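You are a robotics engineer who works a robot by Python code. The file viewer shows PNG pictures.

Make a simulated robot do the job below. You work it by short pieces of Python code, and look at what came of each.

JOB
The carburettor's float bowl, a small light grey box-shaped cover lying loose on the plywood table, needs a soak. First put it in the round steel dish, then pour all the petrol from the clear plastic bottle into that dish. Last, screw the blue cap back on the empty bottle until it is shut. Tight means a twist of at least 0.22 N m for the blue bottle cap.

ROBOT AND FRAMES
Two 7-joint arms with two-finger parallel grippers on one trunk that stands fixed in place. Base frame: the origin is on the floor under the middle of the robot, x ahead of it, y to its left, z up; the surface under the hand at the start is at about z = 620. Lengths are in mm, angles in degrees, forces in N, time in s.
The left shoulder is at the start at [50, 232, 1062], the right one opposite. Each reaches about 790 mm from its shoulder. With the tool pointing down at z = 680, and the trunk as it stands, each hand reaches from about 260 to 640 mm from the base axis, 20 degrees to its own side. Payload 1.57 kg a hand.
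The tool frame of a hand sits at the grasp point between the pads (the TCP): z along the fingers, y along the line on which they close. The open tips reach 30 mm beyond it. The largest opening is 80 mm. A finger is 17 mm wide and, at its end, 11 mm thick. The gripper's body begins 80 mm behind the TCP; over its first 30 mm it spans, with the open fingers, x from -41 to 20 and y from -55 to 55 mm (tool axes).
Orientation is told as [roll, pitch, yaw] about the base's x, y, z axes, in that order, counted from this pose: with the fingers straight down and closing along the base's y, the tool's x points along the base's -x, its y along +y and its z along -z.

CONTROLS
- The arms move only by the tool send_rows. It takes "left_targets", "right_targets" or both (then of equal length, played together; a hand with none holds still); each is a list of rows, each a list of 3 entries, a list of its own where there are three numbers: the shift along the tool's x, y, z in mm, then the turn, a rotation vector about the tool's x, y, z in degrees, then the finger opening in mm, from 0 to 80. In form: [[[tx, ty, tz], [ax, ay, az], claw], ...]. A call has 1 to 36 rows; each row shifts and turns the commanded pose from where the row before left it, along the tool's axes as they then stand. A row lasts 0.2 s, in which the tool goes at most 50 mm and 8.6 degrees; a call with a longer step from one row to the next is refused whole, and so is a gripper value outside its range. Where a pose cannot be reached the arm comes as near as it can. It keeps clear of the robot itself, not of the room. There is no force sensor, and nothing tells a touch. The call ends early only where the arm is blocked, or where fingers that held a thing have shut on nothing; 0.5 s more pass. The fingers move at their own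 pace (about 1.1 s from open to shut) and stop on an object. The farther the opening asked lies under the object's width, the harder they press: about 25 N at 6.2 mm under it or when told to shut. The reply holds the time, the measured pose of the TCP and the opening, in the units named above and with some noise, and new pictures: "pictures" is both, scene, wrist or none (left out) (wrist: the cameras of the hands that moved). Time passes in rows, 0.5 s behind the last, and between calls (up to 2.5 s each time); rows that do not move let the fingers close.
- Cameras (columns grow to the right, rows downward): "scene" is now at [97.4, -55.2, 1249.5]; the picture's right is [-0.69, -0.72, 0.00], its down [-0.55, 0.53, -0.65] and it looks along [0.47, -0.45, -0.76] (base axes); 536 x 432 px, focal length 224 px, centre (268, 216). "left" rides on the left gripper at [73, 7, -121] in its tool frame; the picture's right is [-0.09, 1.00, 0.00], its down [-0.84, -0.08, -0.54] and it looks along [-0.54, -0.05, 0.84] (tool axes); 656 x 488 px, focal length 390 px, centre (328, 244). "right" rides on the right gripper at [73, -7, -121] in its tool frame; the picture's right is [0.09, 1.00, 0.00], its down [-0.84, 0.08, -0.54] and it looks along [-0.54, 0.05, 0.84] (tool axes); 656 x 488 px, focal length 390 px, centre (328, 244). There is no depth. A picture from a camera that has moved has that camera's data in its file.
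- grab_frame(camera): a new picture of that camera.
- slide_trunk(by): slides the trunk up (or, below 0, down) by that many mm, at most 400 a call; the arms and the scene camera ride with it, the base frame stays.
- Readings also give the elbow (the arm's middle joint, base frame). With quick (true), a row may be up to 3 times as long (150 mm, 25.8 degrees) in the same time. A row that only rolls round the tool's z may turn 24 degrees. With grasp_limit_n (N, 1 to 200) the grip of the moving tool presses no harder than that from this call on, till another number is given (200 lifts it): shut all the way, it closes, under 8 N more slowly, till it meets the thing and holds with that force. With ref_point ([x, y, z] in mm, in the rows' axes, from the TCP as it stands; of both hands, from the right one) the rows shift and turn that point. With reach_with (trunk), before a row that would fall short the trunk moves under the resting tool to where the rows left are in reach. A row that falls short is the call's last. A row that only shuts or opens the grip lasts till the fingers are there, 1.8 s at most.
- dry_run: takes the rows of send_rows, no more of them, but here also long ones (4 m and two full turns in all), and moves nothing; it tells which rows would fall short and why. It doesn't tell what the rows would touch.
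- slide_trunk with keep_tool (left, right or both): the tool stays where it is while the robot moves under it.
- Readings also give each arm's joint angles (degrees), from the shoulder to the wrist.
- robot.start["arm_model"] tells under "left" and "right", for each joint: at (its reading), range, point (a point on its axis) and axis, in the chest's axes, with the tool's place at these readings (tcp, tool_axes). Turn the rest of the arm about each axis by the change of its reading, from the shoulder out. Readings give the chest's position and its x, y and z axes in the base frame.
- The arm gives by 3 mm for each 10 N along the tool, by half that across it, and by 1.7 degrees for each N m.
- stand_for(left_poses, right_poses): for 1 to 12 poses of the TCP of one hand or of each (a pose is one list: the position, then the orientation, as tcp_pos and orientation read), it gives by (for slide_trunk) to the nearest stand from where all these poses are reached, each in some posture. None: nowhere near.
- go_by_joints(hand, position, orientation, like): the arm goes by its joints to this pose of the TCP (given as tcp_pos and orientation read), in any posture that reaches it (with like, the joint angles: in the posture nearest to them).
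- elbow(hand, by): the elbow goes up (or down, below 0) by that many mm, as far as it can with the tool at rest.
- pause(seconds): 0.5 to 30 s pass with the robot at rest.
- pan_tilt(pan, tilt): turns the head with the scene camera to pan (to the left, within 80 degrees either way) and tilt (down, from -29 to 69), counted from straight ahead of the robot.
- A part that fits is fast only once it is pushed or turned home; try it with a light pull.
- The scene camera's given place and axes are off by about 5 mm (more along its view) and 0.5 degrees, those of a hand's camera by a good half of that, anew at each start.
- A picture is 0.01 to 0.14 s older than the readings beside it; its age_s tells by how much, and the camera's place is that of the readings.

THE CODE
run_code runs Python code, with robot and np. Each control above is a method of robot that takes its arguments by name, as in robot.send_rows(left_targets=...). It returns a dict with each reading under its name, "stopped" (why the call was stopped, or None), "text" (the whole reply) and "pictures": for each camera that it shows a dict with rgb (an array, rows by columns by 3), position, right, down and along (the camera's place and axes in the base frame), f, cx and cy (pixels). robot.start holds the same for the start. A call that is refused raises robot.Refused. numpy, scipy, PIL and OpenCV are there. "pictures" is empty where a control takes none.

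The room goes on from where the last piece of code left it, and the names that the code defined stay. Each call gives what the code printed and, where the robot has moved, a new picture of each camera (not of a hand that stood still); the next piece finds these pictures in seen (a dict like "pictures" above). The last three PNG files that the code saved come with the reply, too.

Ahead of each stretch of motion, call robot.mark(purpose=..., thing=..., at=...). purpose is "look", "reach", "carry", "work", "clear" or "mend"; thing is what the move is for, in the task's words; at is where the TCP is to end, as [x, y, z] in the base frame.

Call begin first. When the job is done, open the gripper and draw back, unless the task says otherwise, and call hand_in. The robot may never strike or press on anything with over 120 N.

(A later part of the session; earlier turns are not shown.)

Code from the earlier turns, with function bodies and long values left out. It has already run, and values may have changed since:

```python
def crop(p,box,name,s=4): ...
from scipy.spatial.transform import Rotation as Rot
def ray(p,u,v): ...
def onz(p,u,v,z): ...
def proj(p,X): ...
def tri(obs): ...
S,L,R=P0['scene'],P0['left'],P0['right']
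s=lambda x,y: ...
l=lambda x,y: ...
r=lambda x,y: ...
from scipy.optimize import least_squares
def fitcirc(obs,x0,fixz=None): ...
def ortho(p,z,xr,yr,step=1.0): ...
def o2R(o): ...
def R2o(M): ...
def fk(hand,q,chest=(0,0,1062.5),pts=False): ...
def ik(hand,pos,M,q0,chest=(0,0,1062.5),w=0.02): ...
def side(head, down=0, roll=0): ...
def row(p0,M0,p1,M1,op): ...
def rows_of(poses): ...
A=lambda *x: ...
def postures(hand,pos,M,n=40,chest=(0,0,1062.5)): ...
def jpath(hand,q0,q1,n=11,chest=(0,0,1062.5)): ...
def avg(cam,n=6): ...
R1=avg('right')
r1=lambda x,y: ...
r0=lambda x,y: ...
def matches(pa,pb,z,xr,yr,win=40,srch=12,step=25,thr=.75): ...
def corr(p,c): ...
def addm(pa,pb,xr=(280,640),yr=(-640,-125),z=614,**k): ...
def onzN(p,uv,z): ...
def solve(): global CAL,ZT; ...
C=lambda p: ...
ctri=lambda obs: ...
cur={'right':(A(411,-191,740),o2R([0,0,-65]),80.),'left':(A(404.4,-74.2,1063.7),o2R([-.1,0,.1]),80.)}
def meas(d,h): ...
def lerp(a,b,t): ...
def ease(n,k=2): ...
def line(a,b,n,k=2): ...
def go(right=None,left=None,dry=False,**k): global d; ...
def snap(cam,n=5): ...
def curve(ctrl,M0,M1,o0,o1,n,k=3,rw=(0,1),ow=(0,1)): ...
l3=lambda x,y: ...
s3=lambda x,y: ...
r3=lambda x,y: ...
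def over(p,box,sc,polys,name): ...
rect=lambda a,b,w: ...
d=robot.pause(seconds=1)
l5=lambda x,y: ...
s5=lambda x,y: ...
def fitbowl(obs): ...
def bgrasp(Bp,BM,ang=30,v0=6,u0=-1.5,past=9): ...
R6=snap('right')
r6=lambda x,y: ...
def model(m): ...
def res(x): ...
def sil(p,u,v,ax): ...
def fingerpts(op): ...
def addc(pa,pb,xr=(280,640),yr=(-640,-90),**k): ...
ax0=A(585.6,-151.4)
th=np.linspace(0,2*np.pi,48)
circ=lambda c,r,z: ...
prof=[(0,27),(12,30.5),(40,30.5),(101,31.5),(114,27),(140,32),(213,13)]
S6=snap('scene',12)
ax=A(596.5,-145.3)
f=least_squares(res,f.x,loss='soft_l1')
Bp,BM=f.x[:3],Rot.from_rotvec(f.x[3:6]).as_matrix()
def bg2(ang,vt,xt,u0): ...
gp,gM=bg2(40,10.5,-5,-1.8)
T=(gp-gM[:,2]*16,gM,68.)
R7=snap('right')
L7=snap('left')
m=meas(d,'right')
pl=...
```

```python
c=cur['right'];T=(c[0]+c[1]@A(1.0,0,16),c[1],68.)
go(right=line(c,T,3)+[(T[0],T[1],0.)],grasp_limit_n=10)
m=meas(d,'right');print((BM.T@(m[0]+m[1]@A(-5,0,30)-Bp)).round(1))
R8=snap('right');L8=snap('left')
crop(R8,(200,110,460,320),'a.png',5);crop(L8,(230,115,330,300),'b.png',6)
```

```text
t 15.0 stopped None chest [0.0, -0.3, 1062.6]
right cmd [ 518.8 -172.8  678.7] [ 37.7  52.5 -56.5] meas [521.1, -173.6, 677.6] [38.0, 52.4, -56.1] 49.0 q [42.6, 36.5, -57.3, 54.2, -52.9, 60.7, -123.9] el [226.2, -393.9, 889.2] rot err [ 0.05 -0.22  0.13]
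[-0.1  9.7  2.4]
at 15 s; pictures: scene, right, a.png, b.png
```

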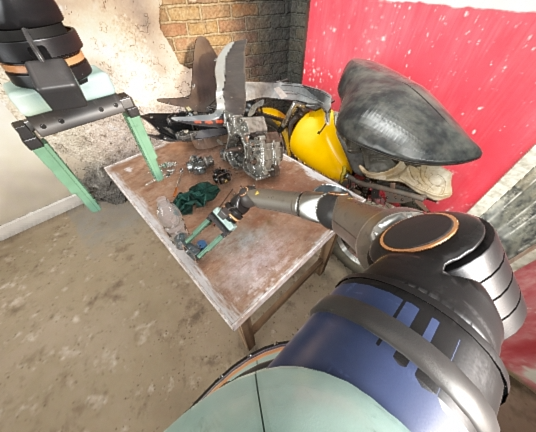

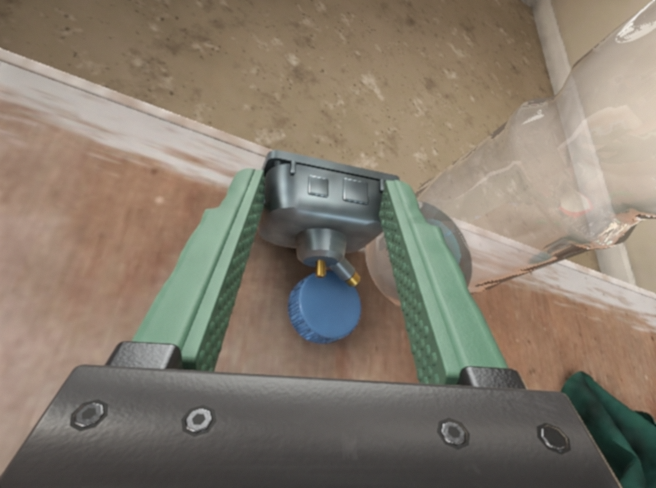

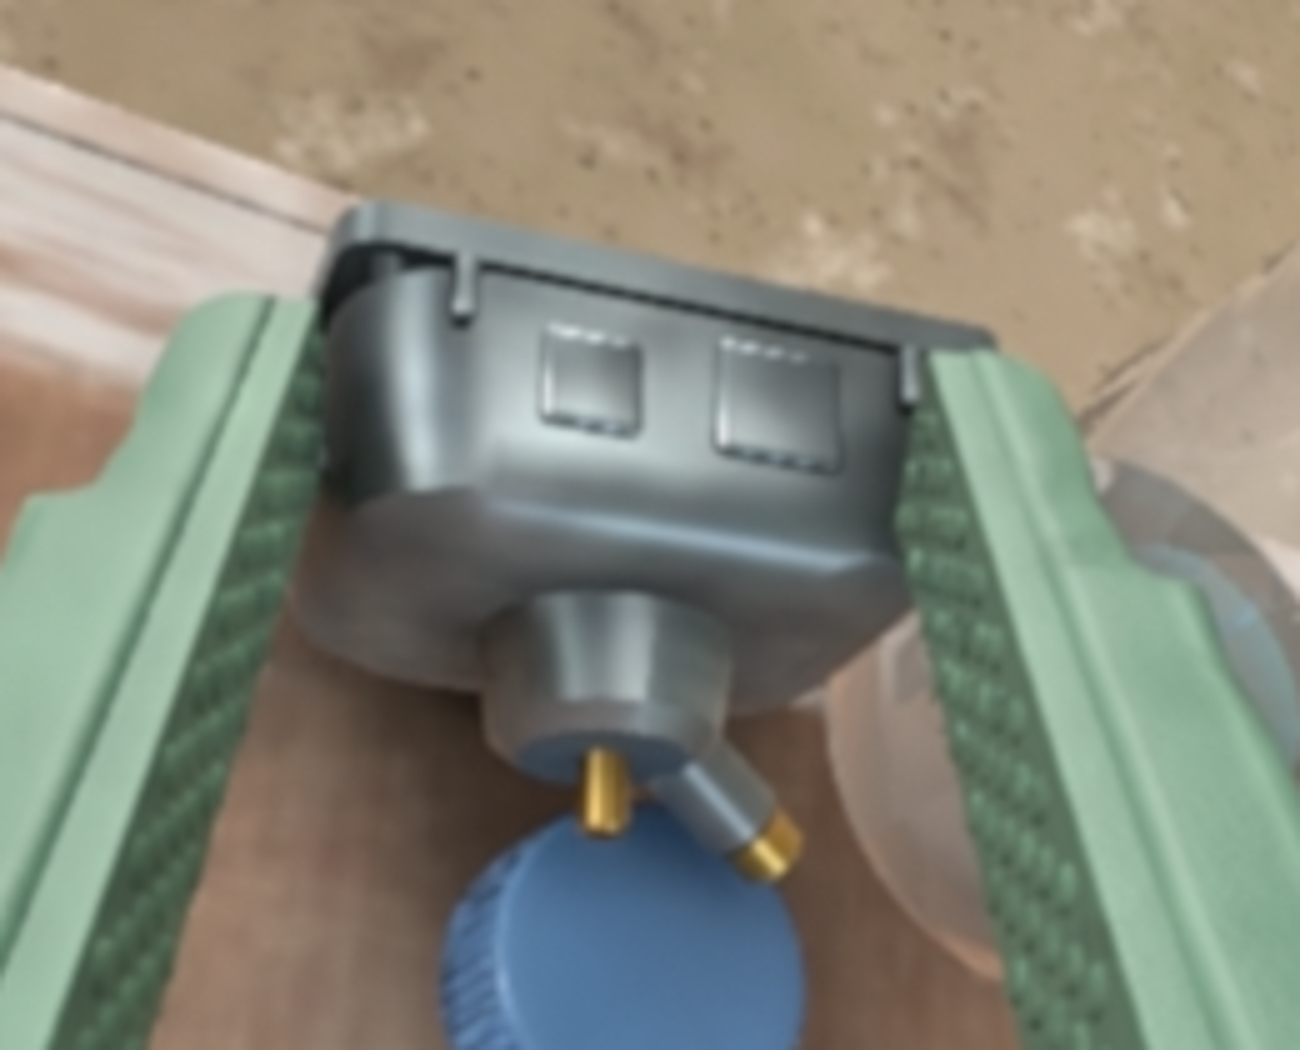

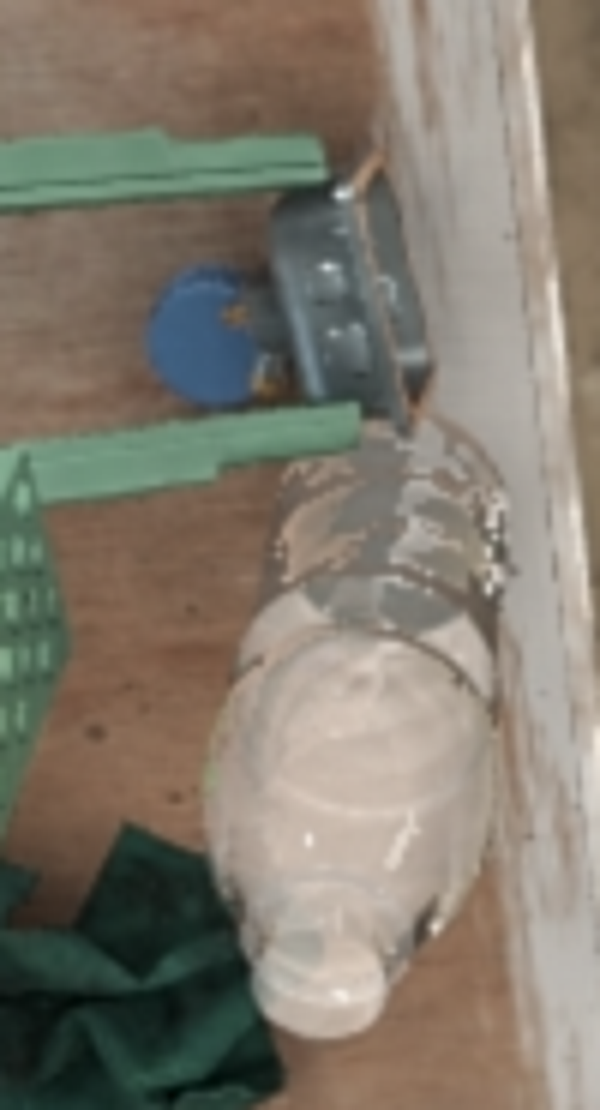

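```python
r8=lambda x,y:(R8,200+x/5,110+y/5)
l8=lambda x,y:(L8,230+x/6,115+y/6)
md=model(f.x[9:])
def fitb(O,x0,floor=0):
    def rs(x):
        M=Rot.from_rotvec(x[3:]).as_matrix()
        return np.concatenate([proj(C(p),x[:3]+M@md[k])-[u,v] for k,oo in O.items() for p,u,v in oo])
    g=least_squares(rs,x0,loss='soft_l1');M=Rot.from_rotvec(g.x[3:]).as_matrix();print(g.x[:3].round(1),g.fun.round(1));print(M.T.round(3));return g.x[:3],M
# learn the raised pads' corners on the long wall from the previous pose
r7=lambda x,y:(R7,200+x/5,110+y/5)
Bp7,BM7=fitb({'s':[r7(605,842),l5(257,525)],'t':[r7(797,838),l5(335,677)],'A':[r7(315,294)],'D':[r7(988,362)],'hd':[l5(460,252)],'ha':[l5(619,255)],'hb':[l5(680,688)],'hc':[l5(530,722)]},f.x[:6])
for k,pt,vv in [('p1',(495,500),21.5),('p2',(798,528),21.5),('r1',(413,405),22.5),('r2',(880,448),22.5),('p3',(688,398),22.3)]:
    o,dv=ray(C(R7),*r7(*pt)[1:]);t=((Bp7+BM7[:,1]*vv-o)@BM7[:,1])/(dv@BM7[:,1]);md[k]=BM7.T@(o+t*dv-Bp7);print(k,md[k].round(1))
Bp8,BM8=fitb({'s':[r8(604,826),l8(228,317)],'t':[r8(776,858),l8(265,384)],'A':[r8(350,203)],'D':[r8(992,335)],'p1':[r8(543,420)],'p2':[r8(838,474)],'r1':[r8(461,316)],'r2':[r8(908,402)],'p3':[r8(725,338)],'hc':[l8(410,410)],'ha':[l8(376,172)]},f.x[:6])
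for X in rect(30.3,23.5,0):print(X,(Bp8+BM8@X).round(1))
for sy in(-1,1):
    for x in(-8.5,8.5):print(sy,x,(BM8.T@(m[0]+m[1]@A(x,sy*24.5,30)-Bp8)).round(1))
pl=[Bp8+X@BM8.T for X in (rect(30.4,23.5,0),np.array([(0,0,26),(0,0,44)]))]
S8=snap('scene',10)
over(L8,(240,120,330,210),11,pl,'a.png');over(S8,(170,220,220,270),18,pl,'b.png');over(snap('right'),(200,110,460,360),4,pl,'c.png')
```

```text
[ 533.2 -144.7  648.9] [-1.  -0.3  0.1  0.3 -0.5 -0.7 -0.   0.6  1.7  0.7 -1.1 -0.6 -0.3  1.5
 -1.5  1.  -1.5  0.8 -0.4  0.6]
[[ 0.935  0.043  0.351]
 [-0.324 -0.293  0.899]
 [ 0.141 -0.955 -0.26 ]]
p1 [-13.1  21.5  16.7]
p2 [13.8 21.5 16.9]
r1 [-20.9  22.5   9.1]
r2 [20.7 22.5  9.2]
p3 [ 3.2 22.3  6.1]
[ 532.3 -132.1  645.8] [-0.2  0.8 -0.3  1.  -0.2 -1.1 -0.4  1.   1.4  0.3 -0.5 -0.1 -0.2 -0.5
  0.2 -0.5 -1.1 -0.1  0.2  0.2  0.1  0.3 -0.1  2.3  0.3 -0.6]
[[ 0.988  0.102  0.12 ]
 [-0.118 -0.022  0.993]
 [ 0.104 -0.995 -0.009]]
[-30.3  23.5   0. ] [ 499.6 -135.7  665.5]
[30.3 23.5  0. ] [ 559.4 -129.5  672.8]
[ 30.3 -23.5   0. ] [ 565.  -128.5  626.1]
[-30.3 -23.5   0. ] [ 505.1 -134.7  618.9]
-1 -8.5 [-27.7   4.9  18. ]
-1 8.5 [-30.9  18.8   8.7]
1 -8.5 [19.5 17.8 20.8]
1 8.5 [16.3 31.7 11.5]
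at 15 s; pictures: a.png, b.png, c.png
```

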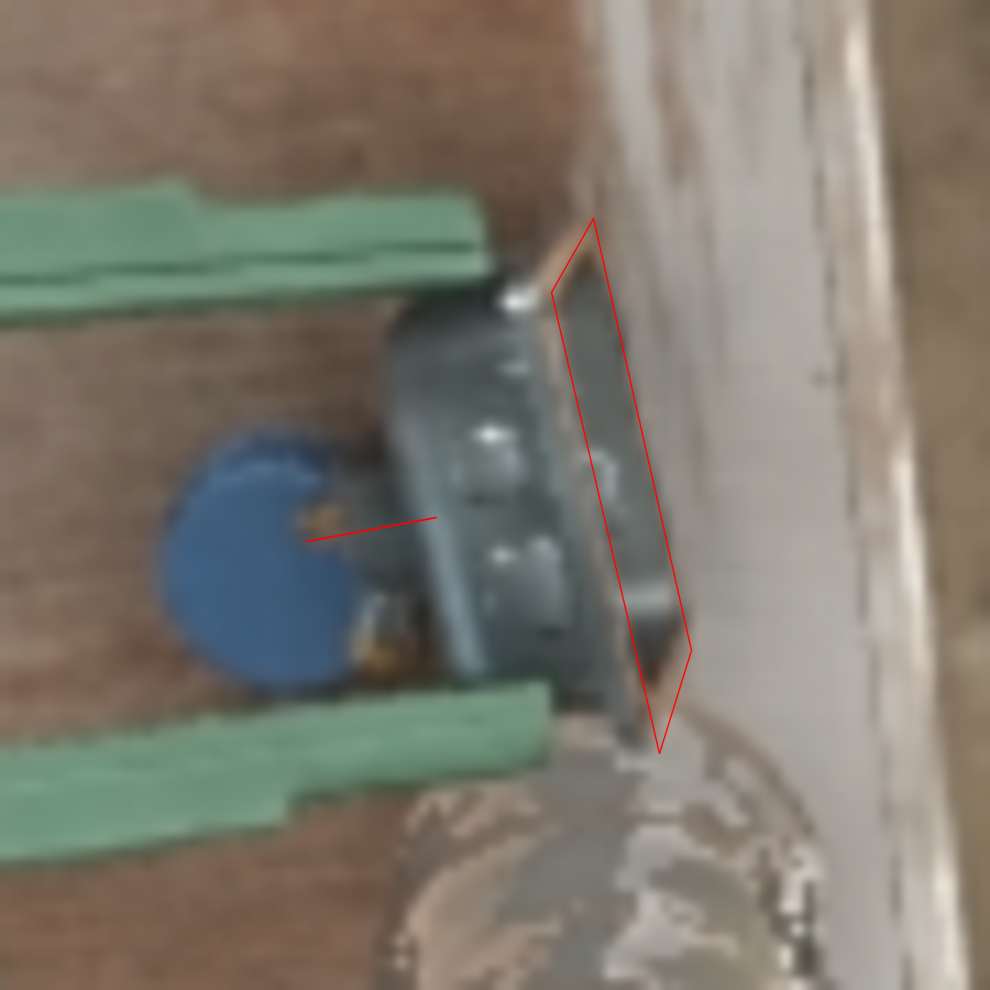

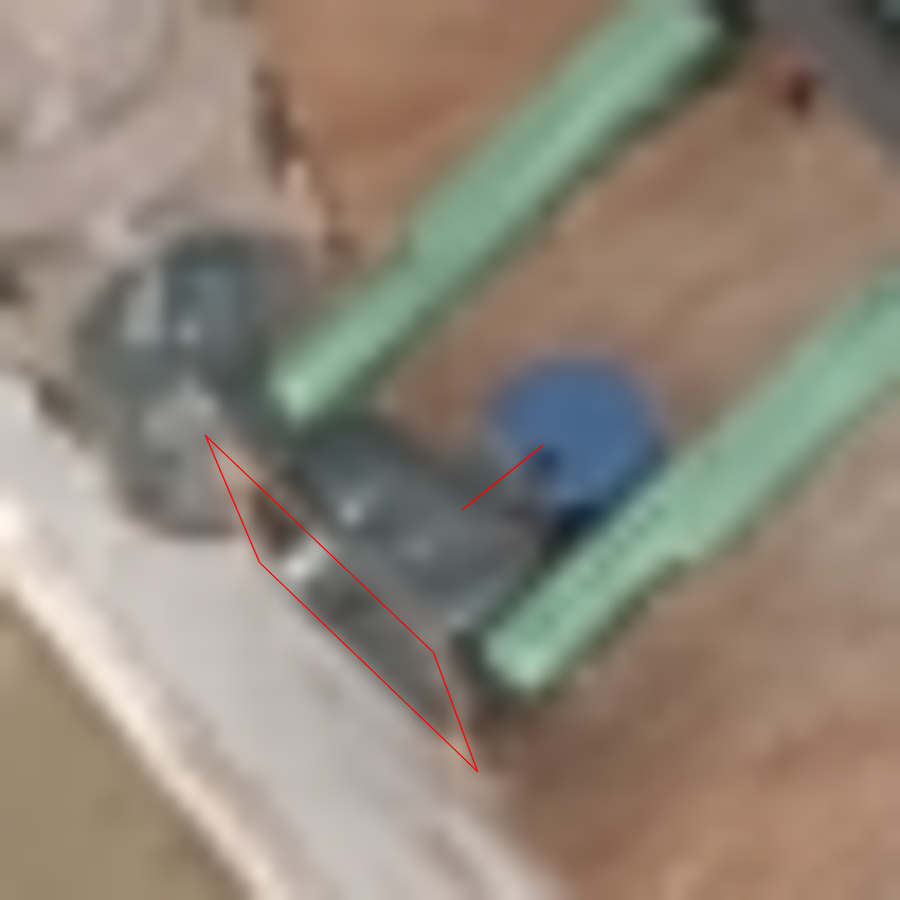

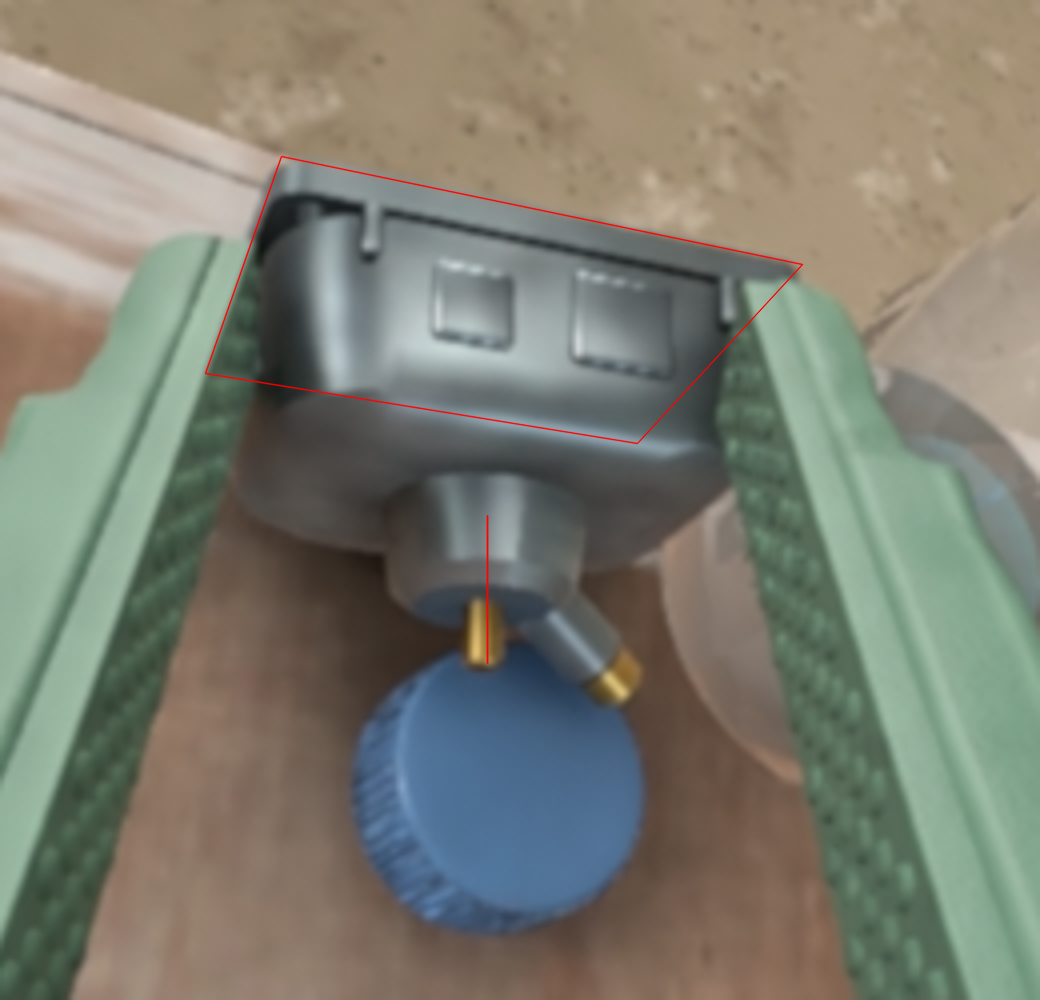

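```python
c=cur['right'];c=(c[0],c[1],44.);cur['right']=c
P=curve([c[0],c[0]+[-50,-3,2.5],c[0]+[-80,-35,2.5]],c[1],c[1],44,44,12,k=4)
go(right=P,dry=True)
robot.mark(purpose='mend',thing="carburettor's float bowl",at=P[-1][0].round(0).tolist())
go(right=P,grasp_limit_n=6)
R9=snap('right');L9=snap('left')
crop(R9,(200,110,460,320),'a.png',5);crop(L9,(190,50,330,220),'b.png',6)
```

```text
right_targets 12 max 11.2 0.0
every row is in reach
t 17.7 stopped None chest [0.2, -0.4, 1062.5]
right cmd [ 438.8 -207.8  681.2] [ 37.7  52.5 -56.5] meas [439.8, -208.4, 679.6] [38.0, 52.3, -56.2] 45.5 q [29.4, 52.4, -54.0, 76.6, -49.5, 54.2, -123.8] el [155.9, -457.5, 900.6] rot err [-0.03 -0.27  0.03]
at 18 s; pictures: scene, right, a.png, b.png
```

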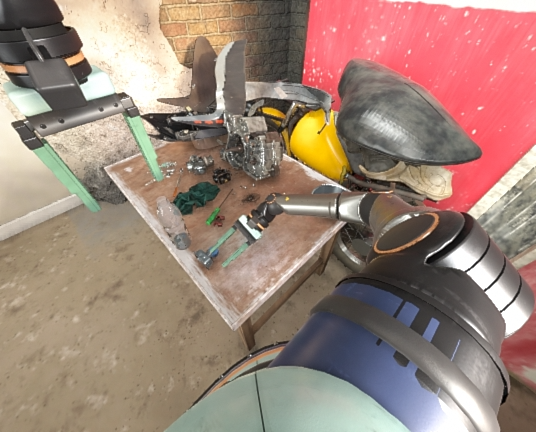

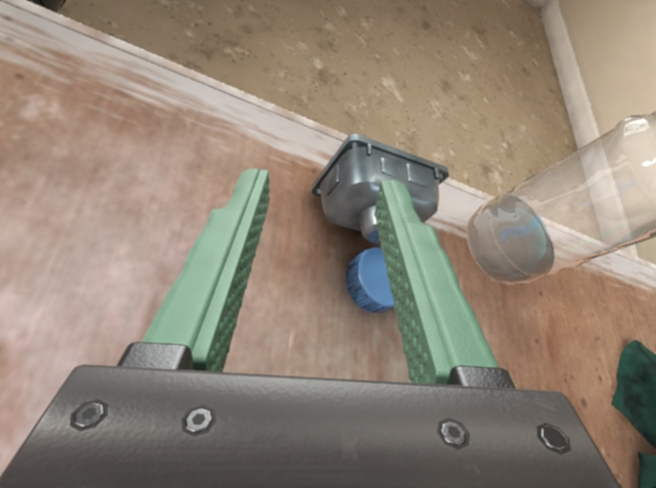

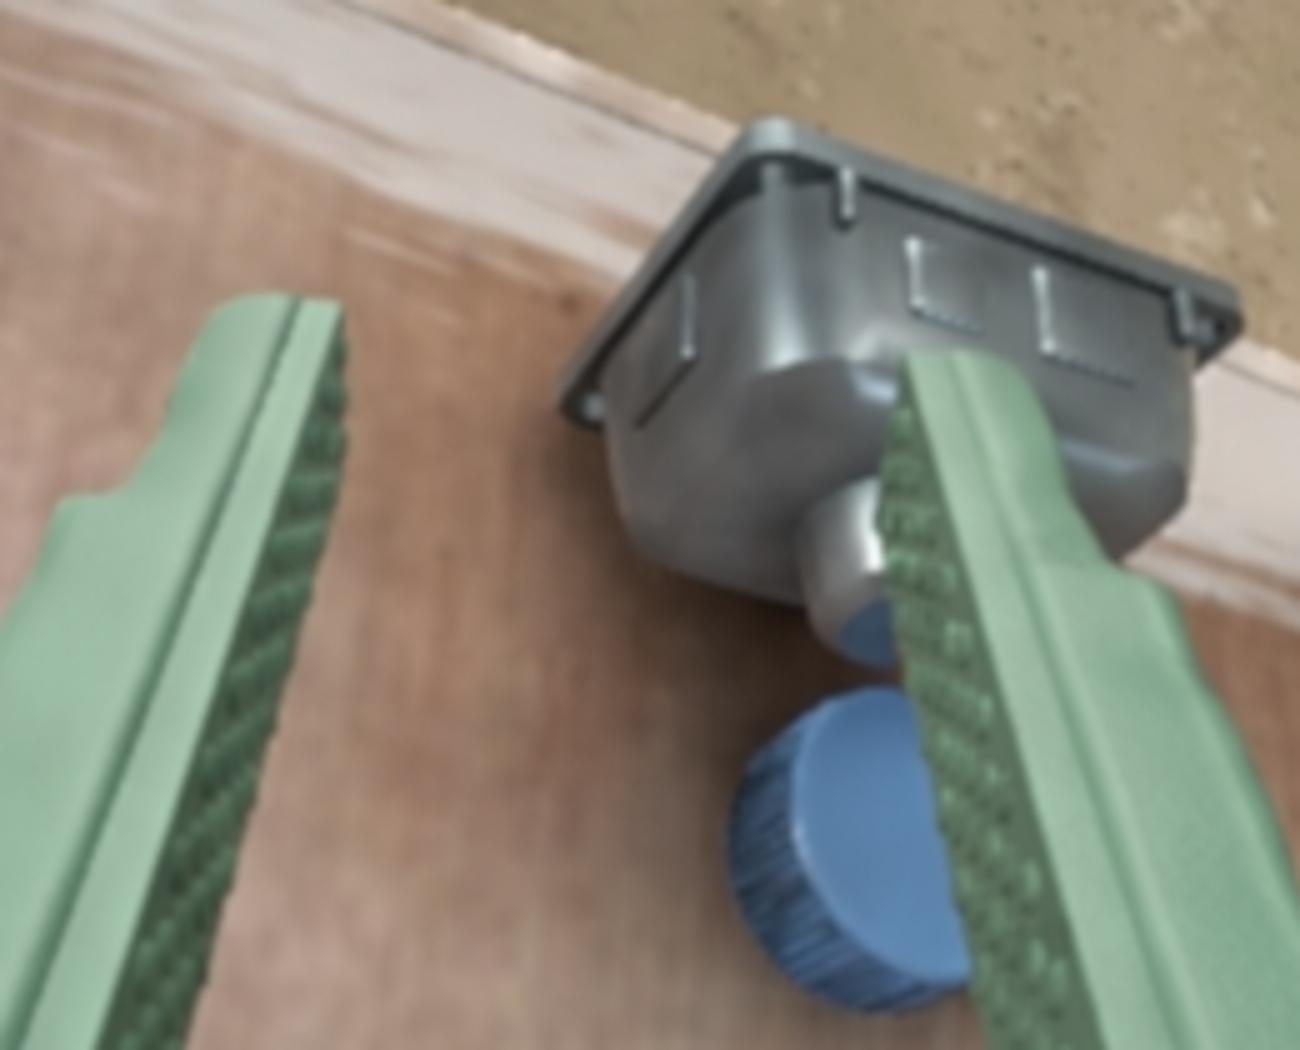

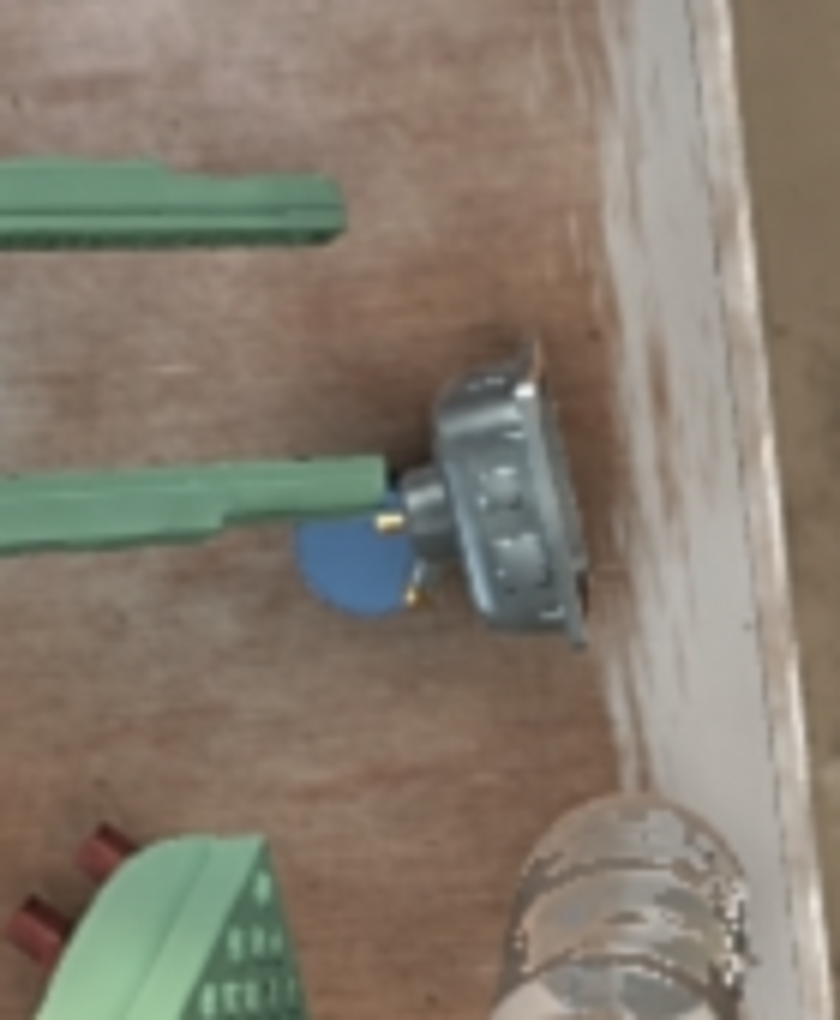

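```python
r9=lambda x,y:(R9,200+x/5,110+y/5)
l9=lambda x,y:(L9,190+x/6,50+y/6)
md['Bo']=A(-29.6,-22.8,0);md['Do']=A(29.6,22.8,0);md['Ao']=A(-29.2,22.5,0);md['Co']=A(29.6,-22.8,0)
Bp9,BM9=fitb({'s':[l9(377,522)],'t':[l9(410,597)],'Ao':[r9(768,118)],'Do':[r9(1238,293),l9(586,645)],'Bo':[r9(556,395),l9(540,345)],'p1':[r9(915,310)],'p2':[r9(1135,385)],'r1':[r9(846,220)],'r2':[r9(1187,338)],'p3':[r9(1040,268)]},f.x[:6])
for X in rect(30.3,23.5,0):print(X,(Bp9+BM9@X).round(1))
for k in 'st':print(k,(Bp9+BM9@md[k]).round(1))
c9=[r9(*p)[1:] for p in [(895,688),(845,705),(808,760),(797,820),(815,890),(860,950),(920,978),(960,980)]]
c9b=[r9(*p)[1:] for p in [(750,770),(728,850),(745,920),(790,980),(870,1016)]]
c9l=[l9(*p)[1:] for p in [(296,540),(305,580),(335,608),(370,616),(400,607)]]
print(fitcirc([(C(R9),c9),(C(L9),c9l)],[497,-180,633,16]),fitcirc([(C(R9),c9b)],[497,-180,633,16],ZT))
pl=[Bp9+X@BM9.T for X in (rect(30.4,23.5,0),np.array([(0,0,26),(0,0,44)]))]
S9=snap('scene',10)
over(L9,(225,85,315,175),11,pl,'a.png');over(S9,(180,230,230,280),18,[],'b.png');over(snap('right'),(270,110,480,330),5,pl,'c.png')
```

```text
[ 485.5 -144.9  644.1] [-0.4  0.9 -0.  -0.  -0.8  0.7 -0.4  0.2  0.5  0.5  1.3 -1.2 -1.2 -0.4
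 -0.1 -0.3  0.5  0.  -0.3 -0.5 -0.7  0.1  0.7  0.2]
[[ 0.998  0.068 -0.006]
 [-0.001  0.099  0.995]
 [ 0.068 -0.993  0.099]]
[-30.3  23.5   0. ] [ 455.3 -144.6  667.7]
[30.3 23.5  0. ] [ 515.7 -140.5  667.3]
[ 30.3 -23.5   0. ] [ 515.7 -145.2  620.5]
[-30.3 -23.5   0. ] [ 455.3 -149.3  620.9]
s [ 488.  -188.8  648.3]
t [ 508.  -185.5  639.5]
(array([ 498.6, -196.7,  632.8,   16.1]), np.float64(0.5497570260363621)) (array([ 499.1, -196.3,  633. ,   16.7]), np.float64(0.045228799211622914))
at 18 s; pictures: a.png, b.png, c.png
```

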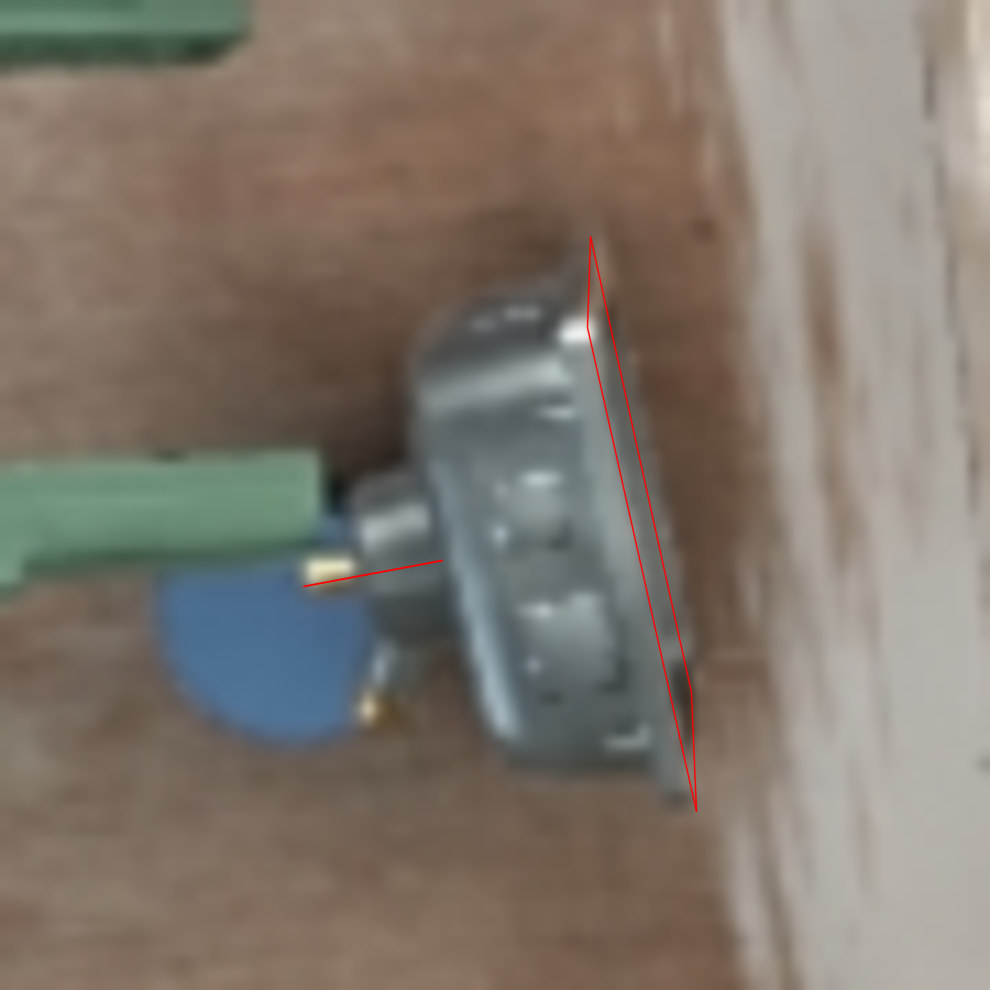

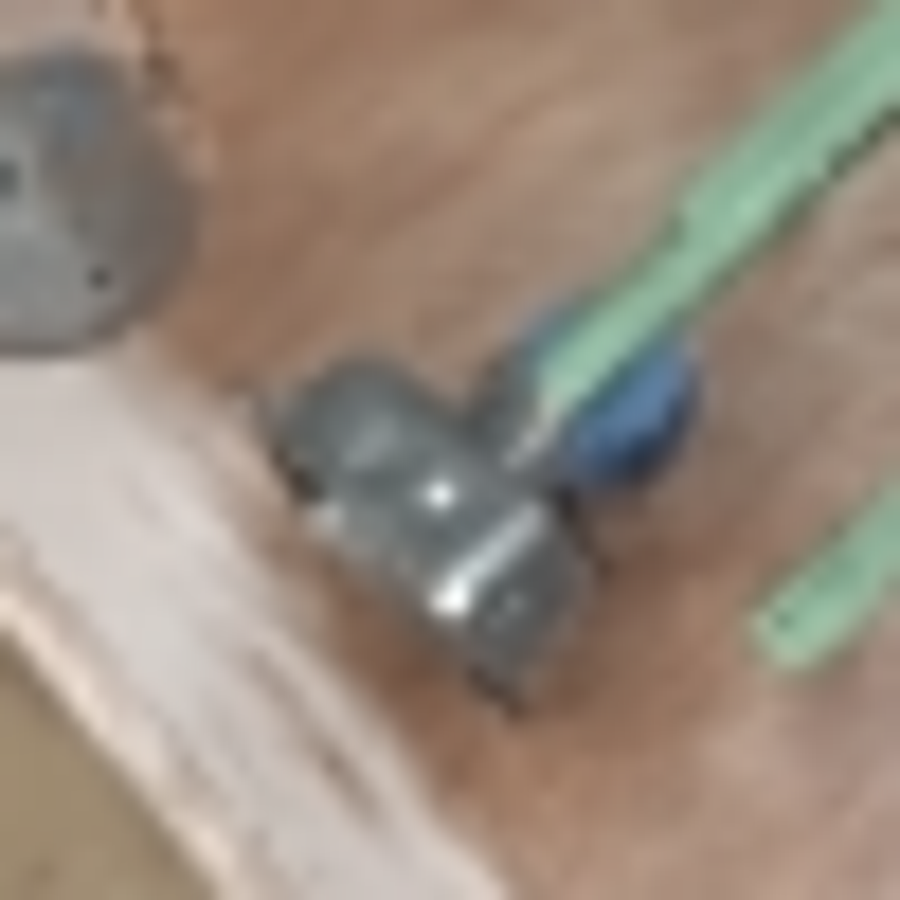

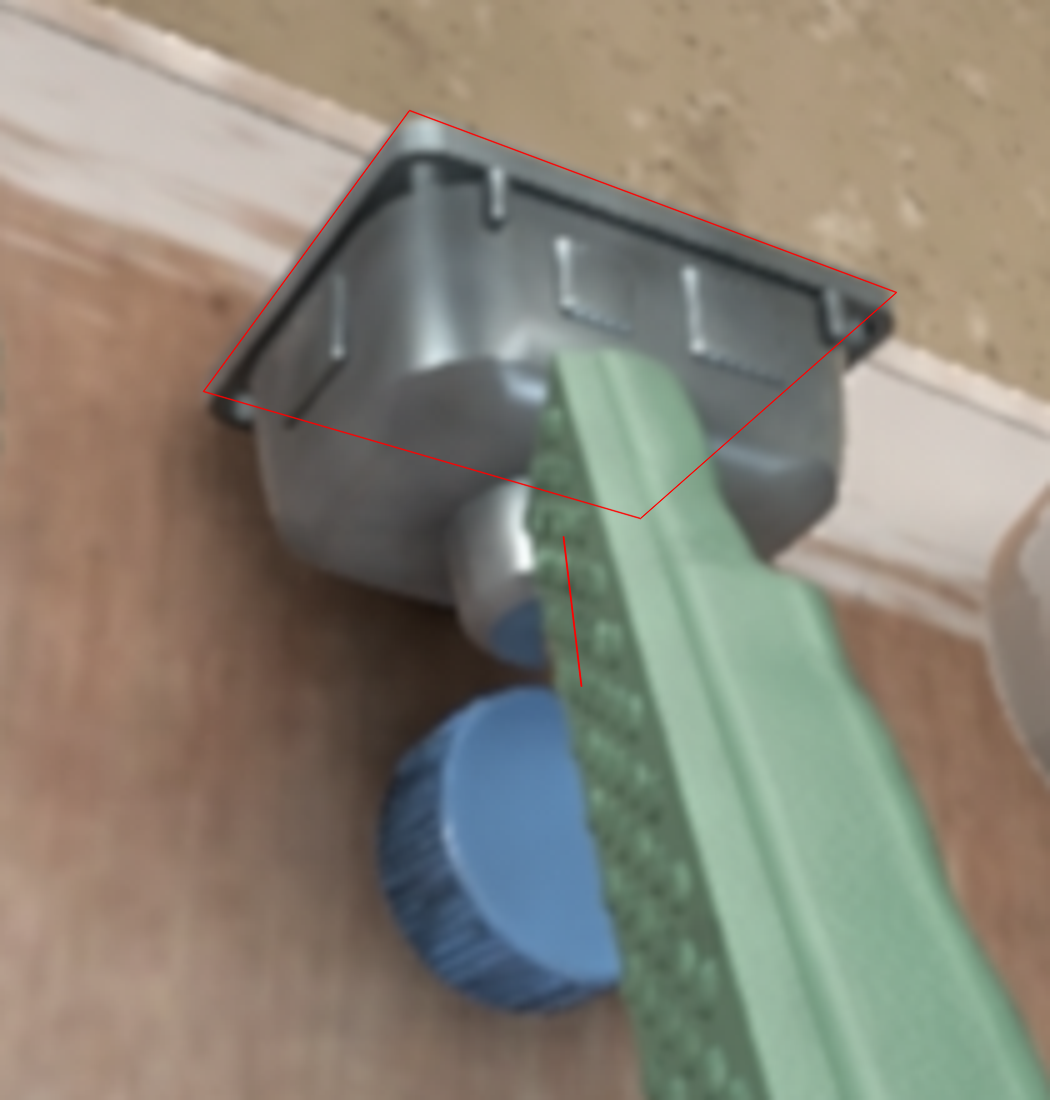

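```python
Bp,BM=Bp9,BM9
gp,gM=bgrasp(Bp,BM,45,0,0,11);print(gp,gM.T.round(2))
m=meas(d,'right');cur['right']=(m[0]+[.4,0,0],cur['right'][1],80.)
c=cur['right']
P=curve([c[0],c[0]+[10,2,18],gp-gM[:,2]*68,gp-gM[:,2]*30,gp],c[1],gM,80,80,13,k=3,rw=(0,.5))
# clearance of fingers to the float bowl's hull on the way
from scipy.spatial import ConvexHull
HV=np.vstack([rect(30.5,23.7,0),rect(30.5,23.7,4),rect(25.5,19.5,26),circ((0,0),11,37),[(0,0,44),(22,-12,43),(22,-5,43)]]);HE=ConvexHull(HV).equations
print([round(float(((((p+fingerpts(op)@M.T)-Bp)@BM)@HE[:,:3].T+HE[:,3]).max(1).min()),1) for (p,M,o),op in zip(P,[46,46,55,65,75]+[80]*8)])
print((gp+fingerpts(80)@gM.T)[:,2].min())
go(right=P,dry=True)
```

```text
[ 486.51626308 -158.40056028  658.96652376] [[-0.05  0.77  0.63]
 [ 1.    0.07 -0.01]
 [-0.05  0.63 -0.77]]
[12.4, 14.0, 17.9, 21.8, 23.9, 22.3, 15.2, 12.2, 10.3, 9.5, 9.5, 9.5, 9.5]
630.05410974157
right_targets 13 max 12.0 5.8
every row is in reach
at 18 s; pictures: scene
```

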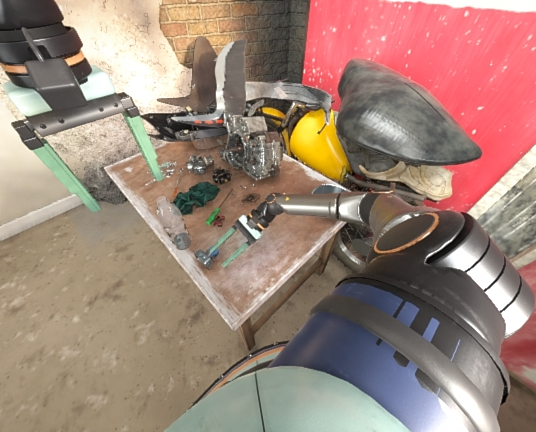

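```python
robot.mark(purpose='mend',thing="carburettor's float bowl",at=gp.round(0).tolist())
go(right=P,grasp_limit_n=12)
m=meas(d,'right');print((BM.T@(m[0]+m[1]@A(0,0,30)-Bp)).round(1))
R10=snap('right');L10=snap('left')
over(R10,(200,110,460,340),4,pl,'a.png');over(L10,(215,75,325,185),9,pl,'b.png')
```

```text
t 20.8 stopped None chest [0.2, -0.4, 1062.8]
right cmd [ 486.5 -158.4  659. ] [ -0.5  39.3 -86.4] meas [486.1, -158.5, 660.7] [-0.6, 39.0, -86.5] 80.1 q [53.3, 37.5, -73.8, 65.2, -72.1, 61.7, -83.5] el [252.1, -395.1, 922.2] rot err [-0.32  0.09 -0.02]
[-0.5 -6.2 -5.9]
at 21 s; pictures: scene, right, a.png, b.png
```

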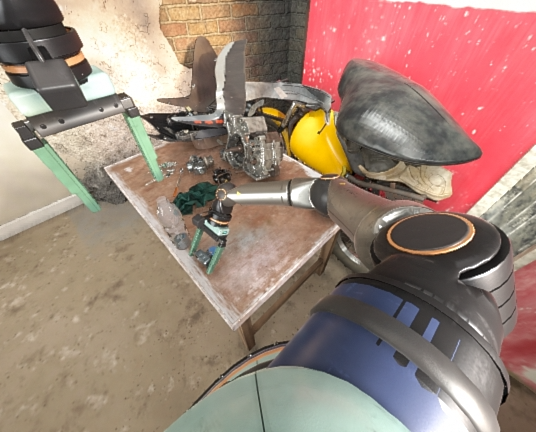

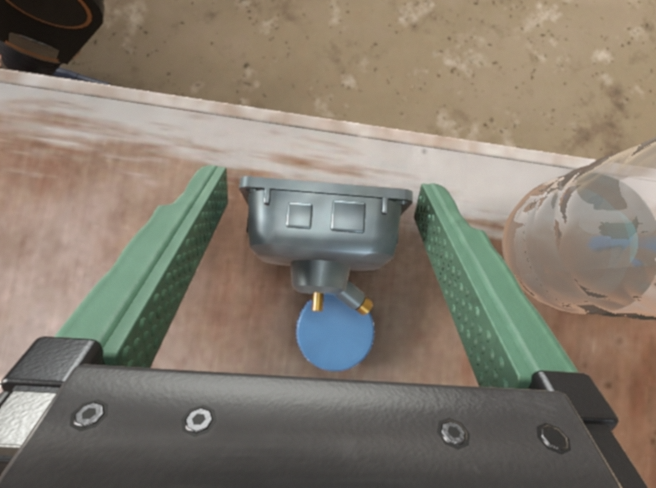

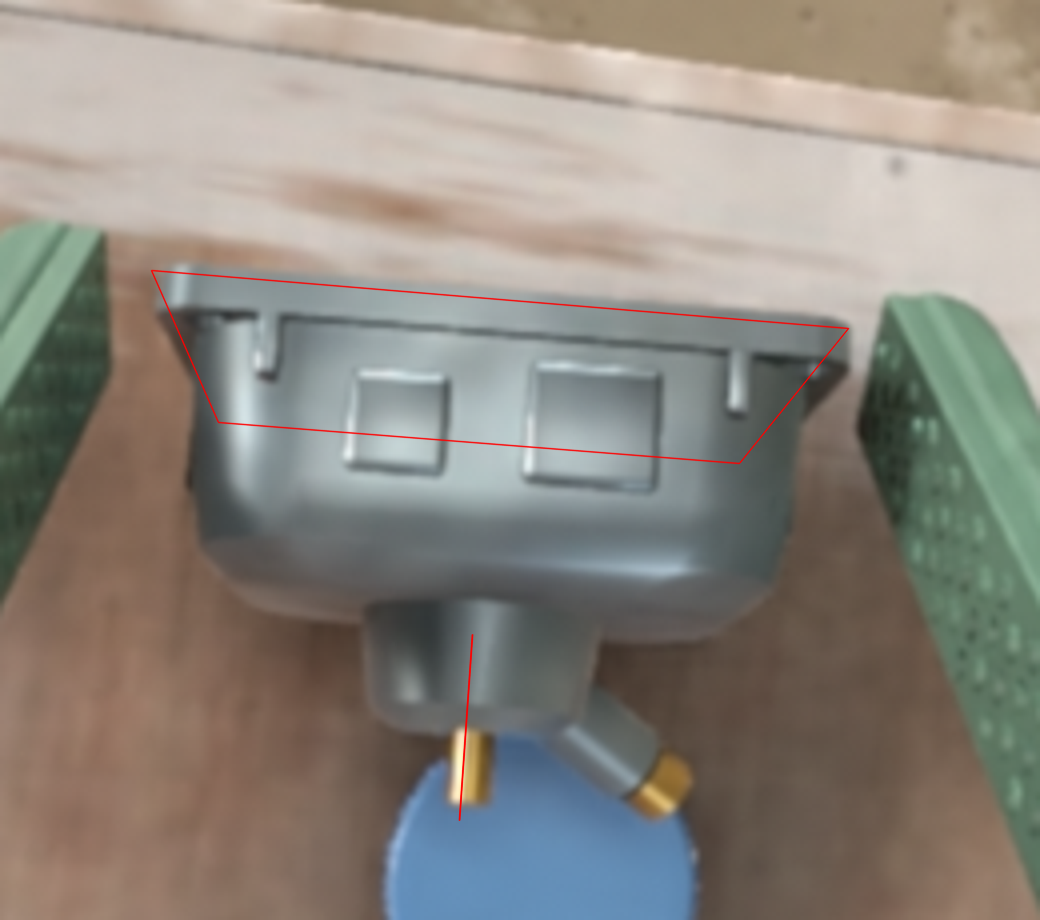

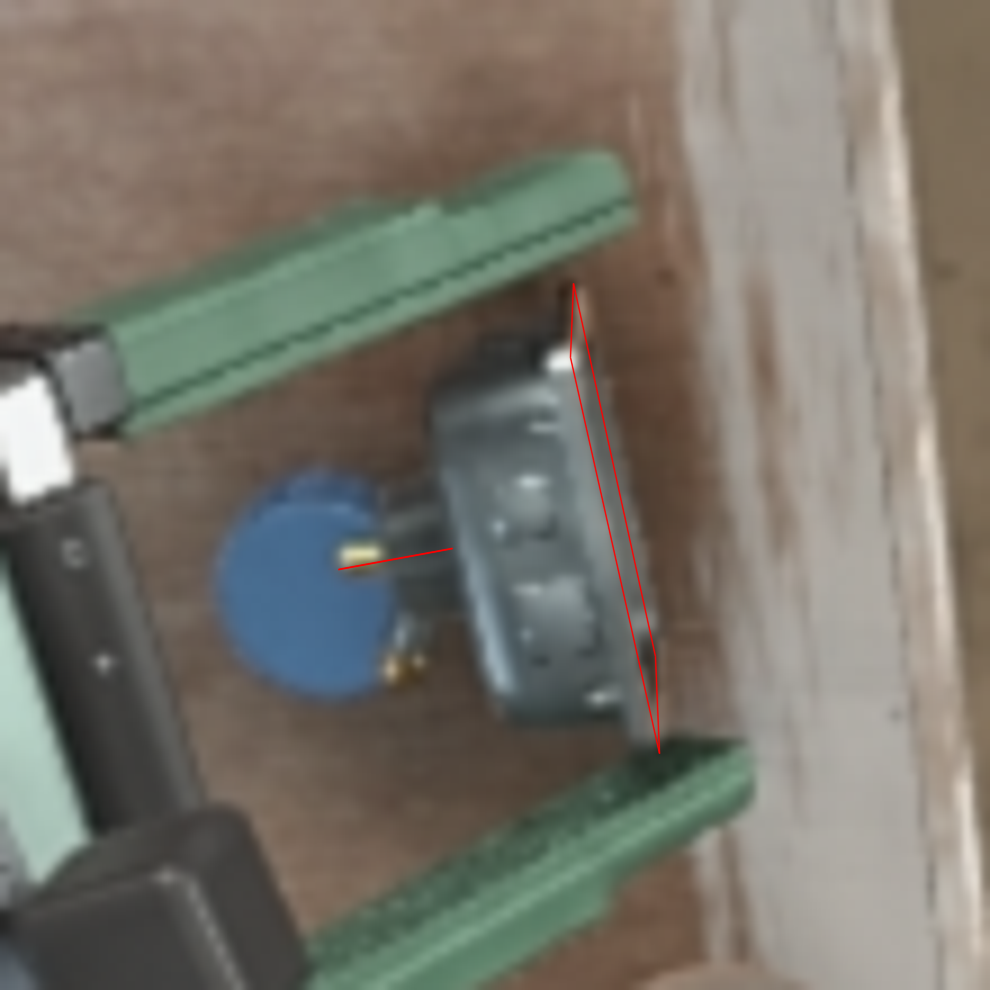

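```python
c=cur['right']
go(right=[(c[0],c[1],0.)],grasp_limit_n=12)
R11=snap('right');crop(R11,(200,110,460,340),'a.png',3)
if d['right_opening']>56:
    c=cur['right']
    robot.mark(purpose='carry',thing="carburettor's float bowl",at=[357,-645,655])
    go(right=curve([c[0],c[0]+[0,0,32],c[0]+[-15,-45,42]],c[1],c[1],0,0,7,k=3))
    R12=snap('right');crop(R12,(200,110,460,340),'b.png',3)
```

```text
t 22.3 stopped None chest [0.2, -0.4, 1062.8]
right cmd [ 486.5 -158.4  659. ] [ -0.5  39.3 -86.4] meas [486.1, -158.5, 660.7] [-0.6, 39.0, -86.4] 61.6 q [53.3, 37.6, -73.8, 65.2, -72.1, 61.6, -83.5] el [252.1, -395.1, 922.2] rot err [-0.32  0.09  0.08]
t 24.1 stopped None chest [0.2, -0.4, 1062.8]
right cmd [ 471.5 -203.4  701. ] [ -0.5  39.3 -86.4] meas [471.5, -203.1, 701.8] [-0.6, 39.0, -86.4] 61.6 q [54.5, 47.5, -71.7, 74.4, -70.2, 65.5, -82.1] el [225.6, -436.2, 944.0] rot err [-0.32  0.09  0.08]
at 24 s; pictures: scene, right, a.png, b.png
```

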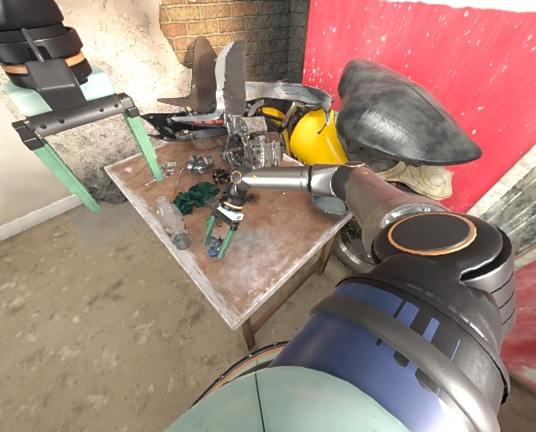

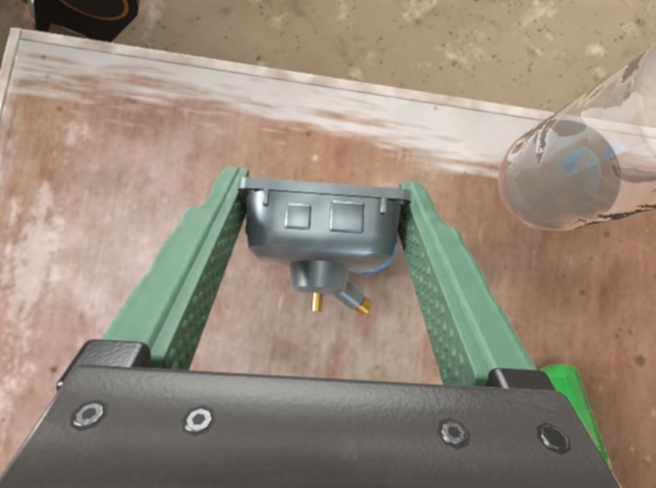

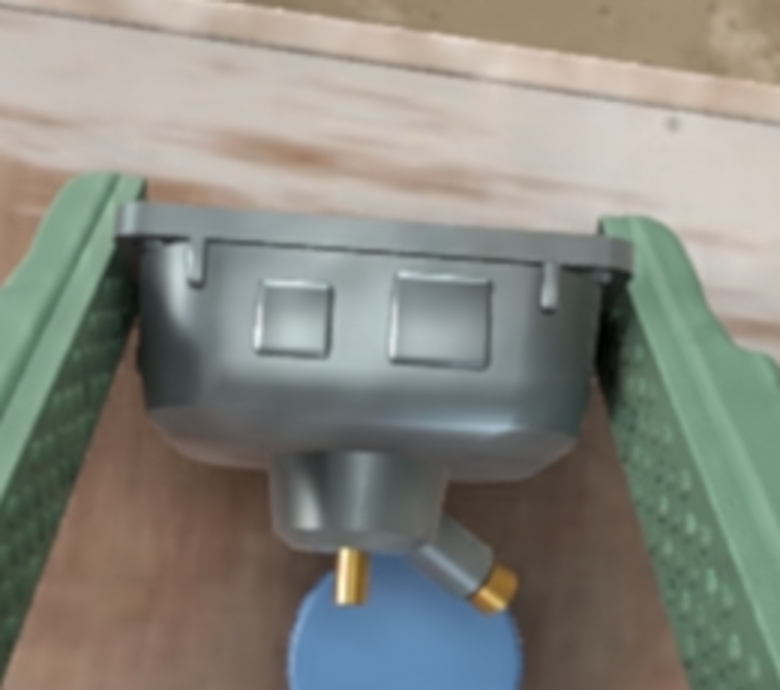

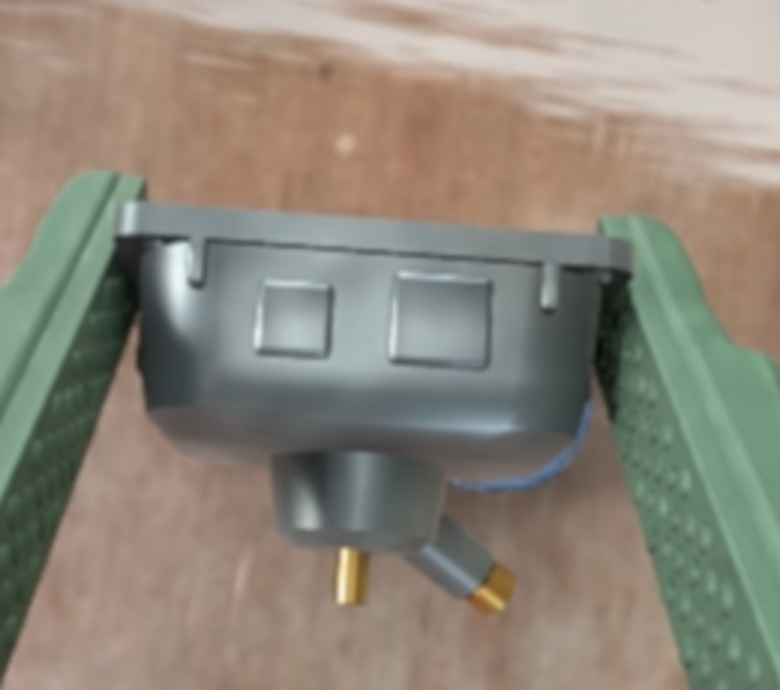

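```python
Bt=m[1].T@(Bp-m[0]);Bt[1]=0;BtM=m[1].T@BM;print(Bt)
Md=o2R([0,-22,-105]);print((Md@BtM).T.round(2))
c=cur['right']
end=A(357,-645,708)-Md@Bt
P=curve([c[0],c[0]+[-25,-100,35],(375,-520,748),end+[0,0,22],end],c[1],Md,0,0,17,rw=(0,.95))
print(end);go(right=P,dry=True)
go(right=P)
R13=snap('right');S13=snap('scene')
over(R13,(0,0,656,488),2,[circ((356.6,-644),76,666),circ((356.6,-644),60,620.5)],'a.png')
```

```text
[ 0.13627139  0.         21.44372128]
[[ 0.97 -0.26  0.  ]
 [ 0.24  0.89  0.4 ]
 [-0.1  -0.38  0.92]]
[ 359.04638144 -637.36280048  727.93332032]
right_targets 17 max 33.1 4.8
every row is in reach
t 27.9 stopped None chest [0.2, -0.4, 1062.8]
right cmd [ 359.  -637.4  727.9] [   0.  -22. -105.] meas [356.9, -636.7, 730.1] [-0.1, -22.1, -104.8] 61.6 q [56.9, 79.4, -77.4, 75.1, -113.2, 74.4, -72.9] el [113.6, -517.2, 1024.4] rot err [-0.07  0.12  0.16]
at 28 s; pictures: scene, right, a.png
```

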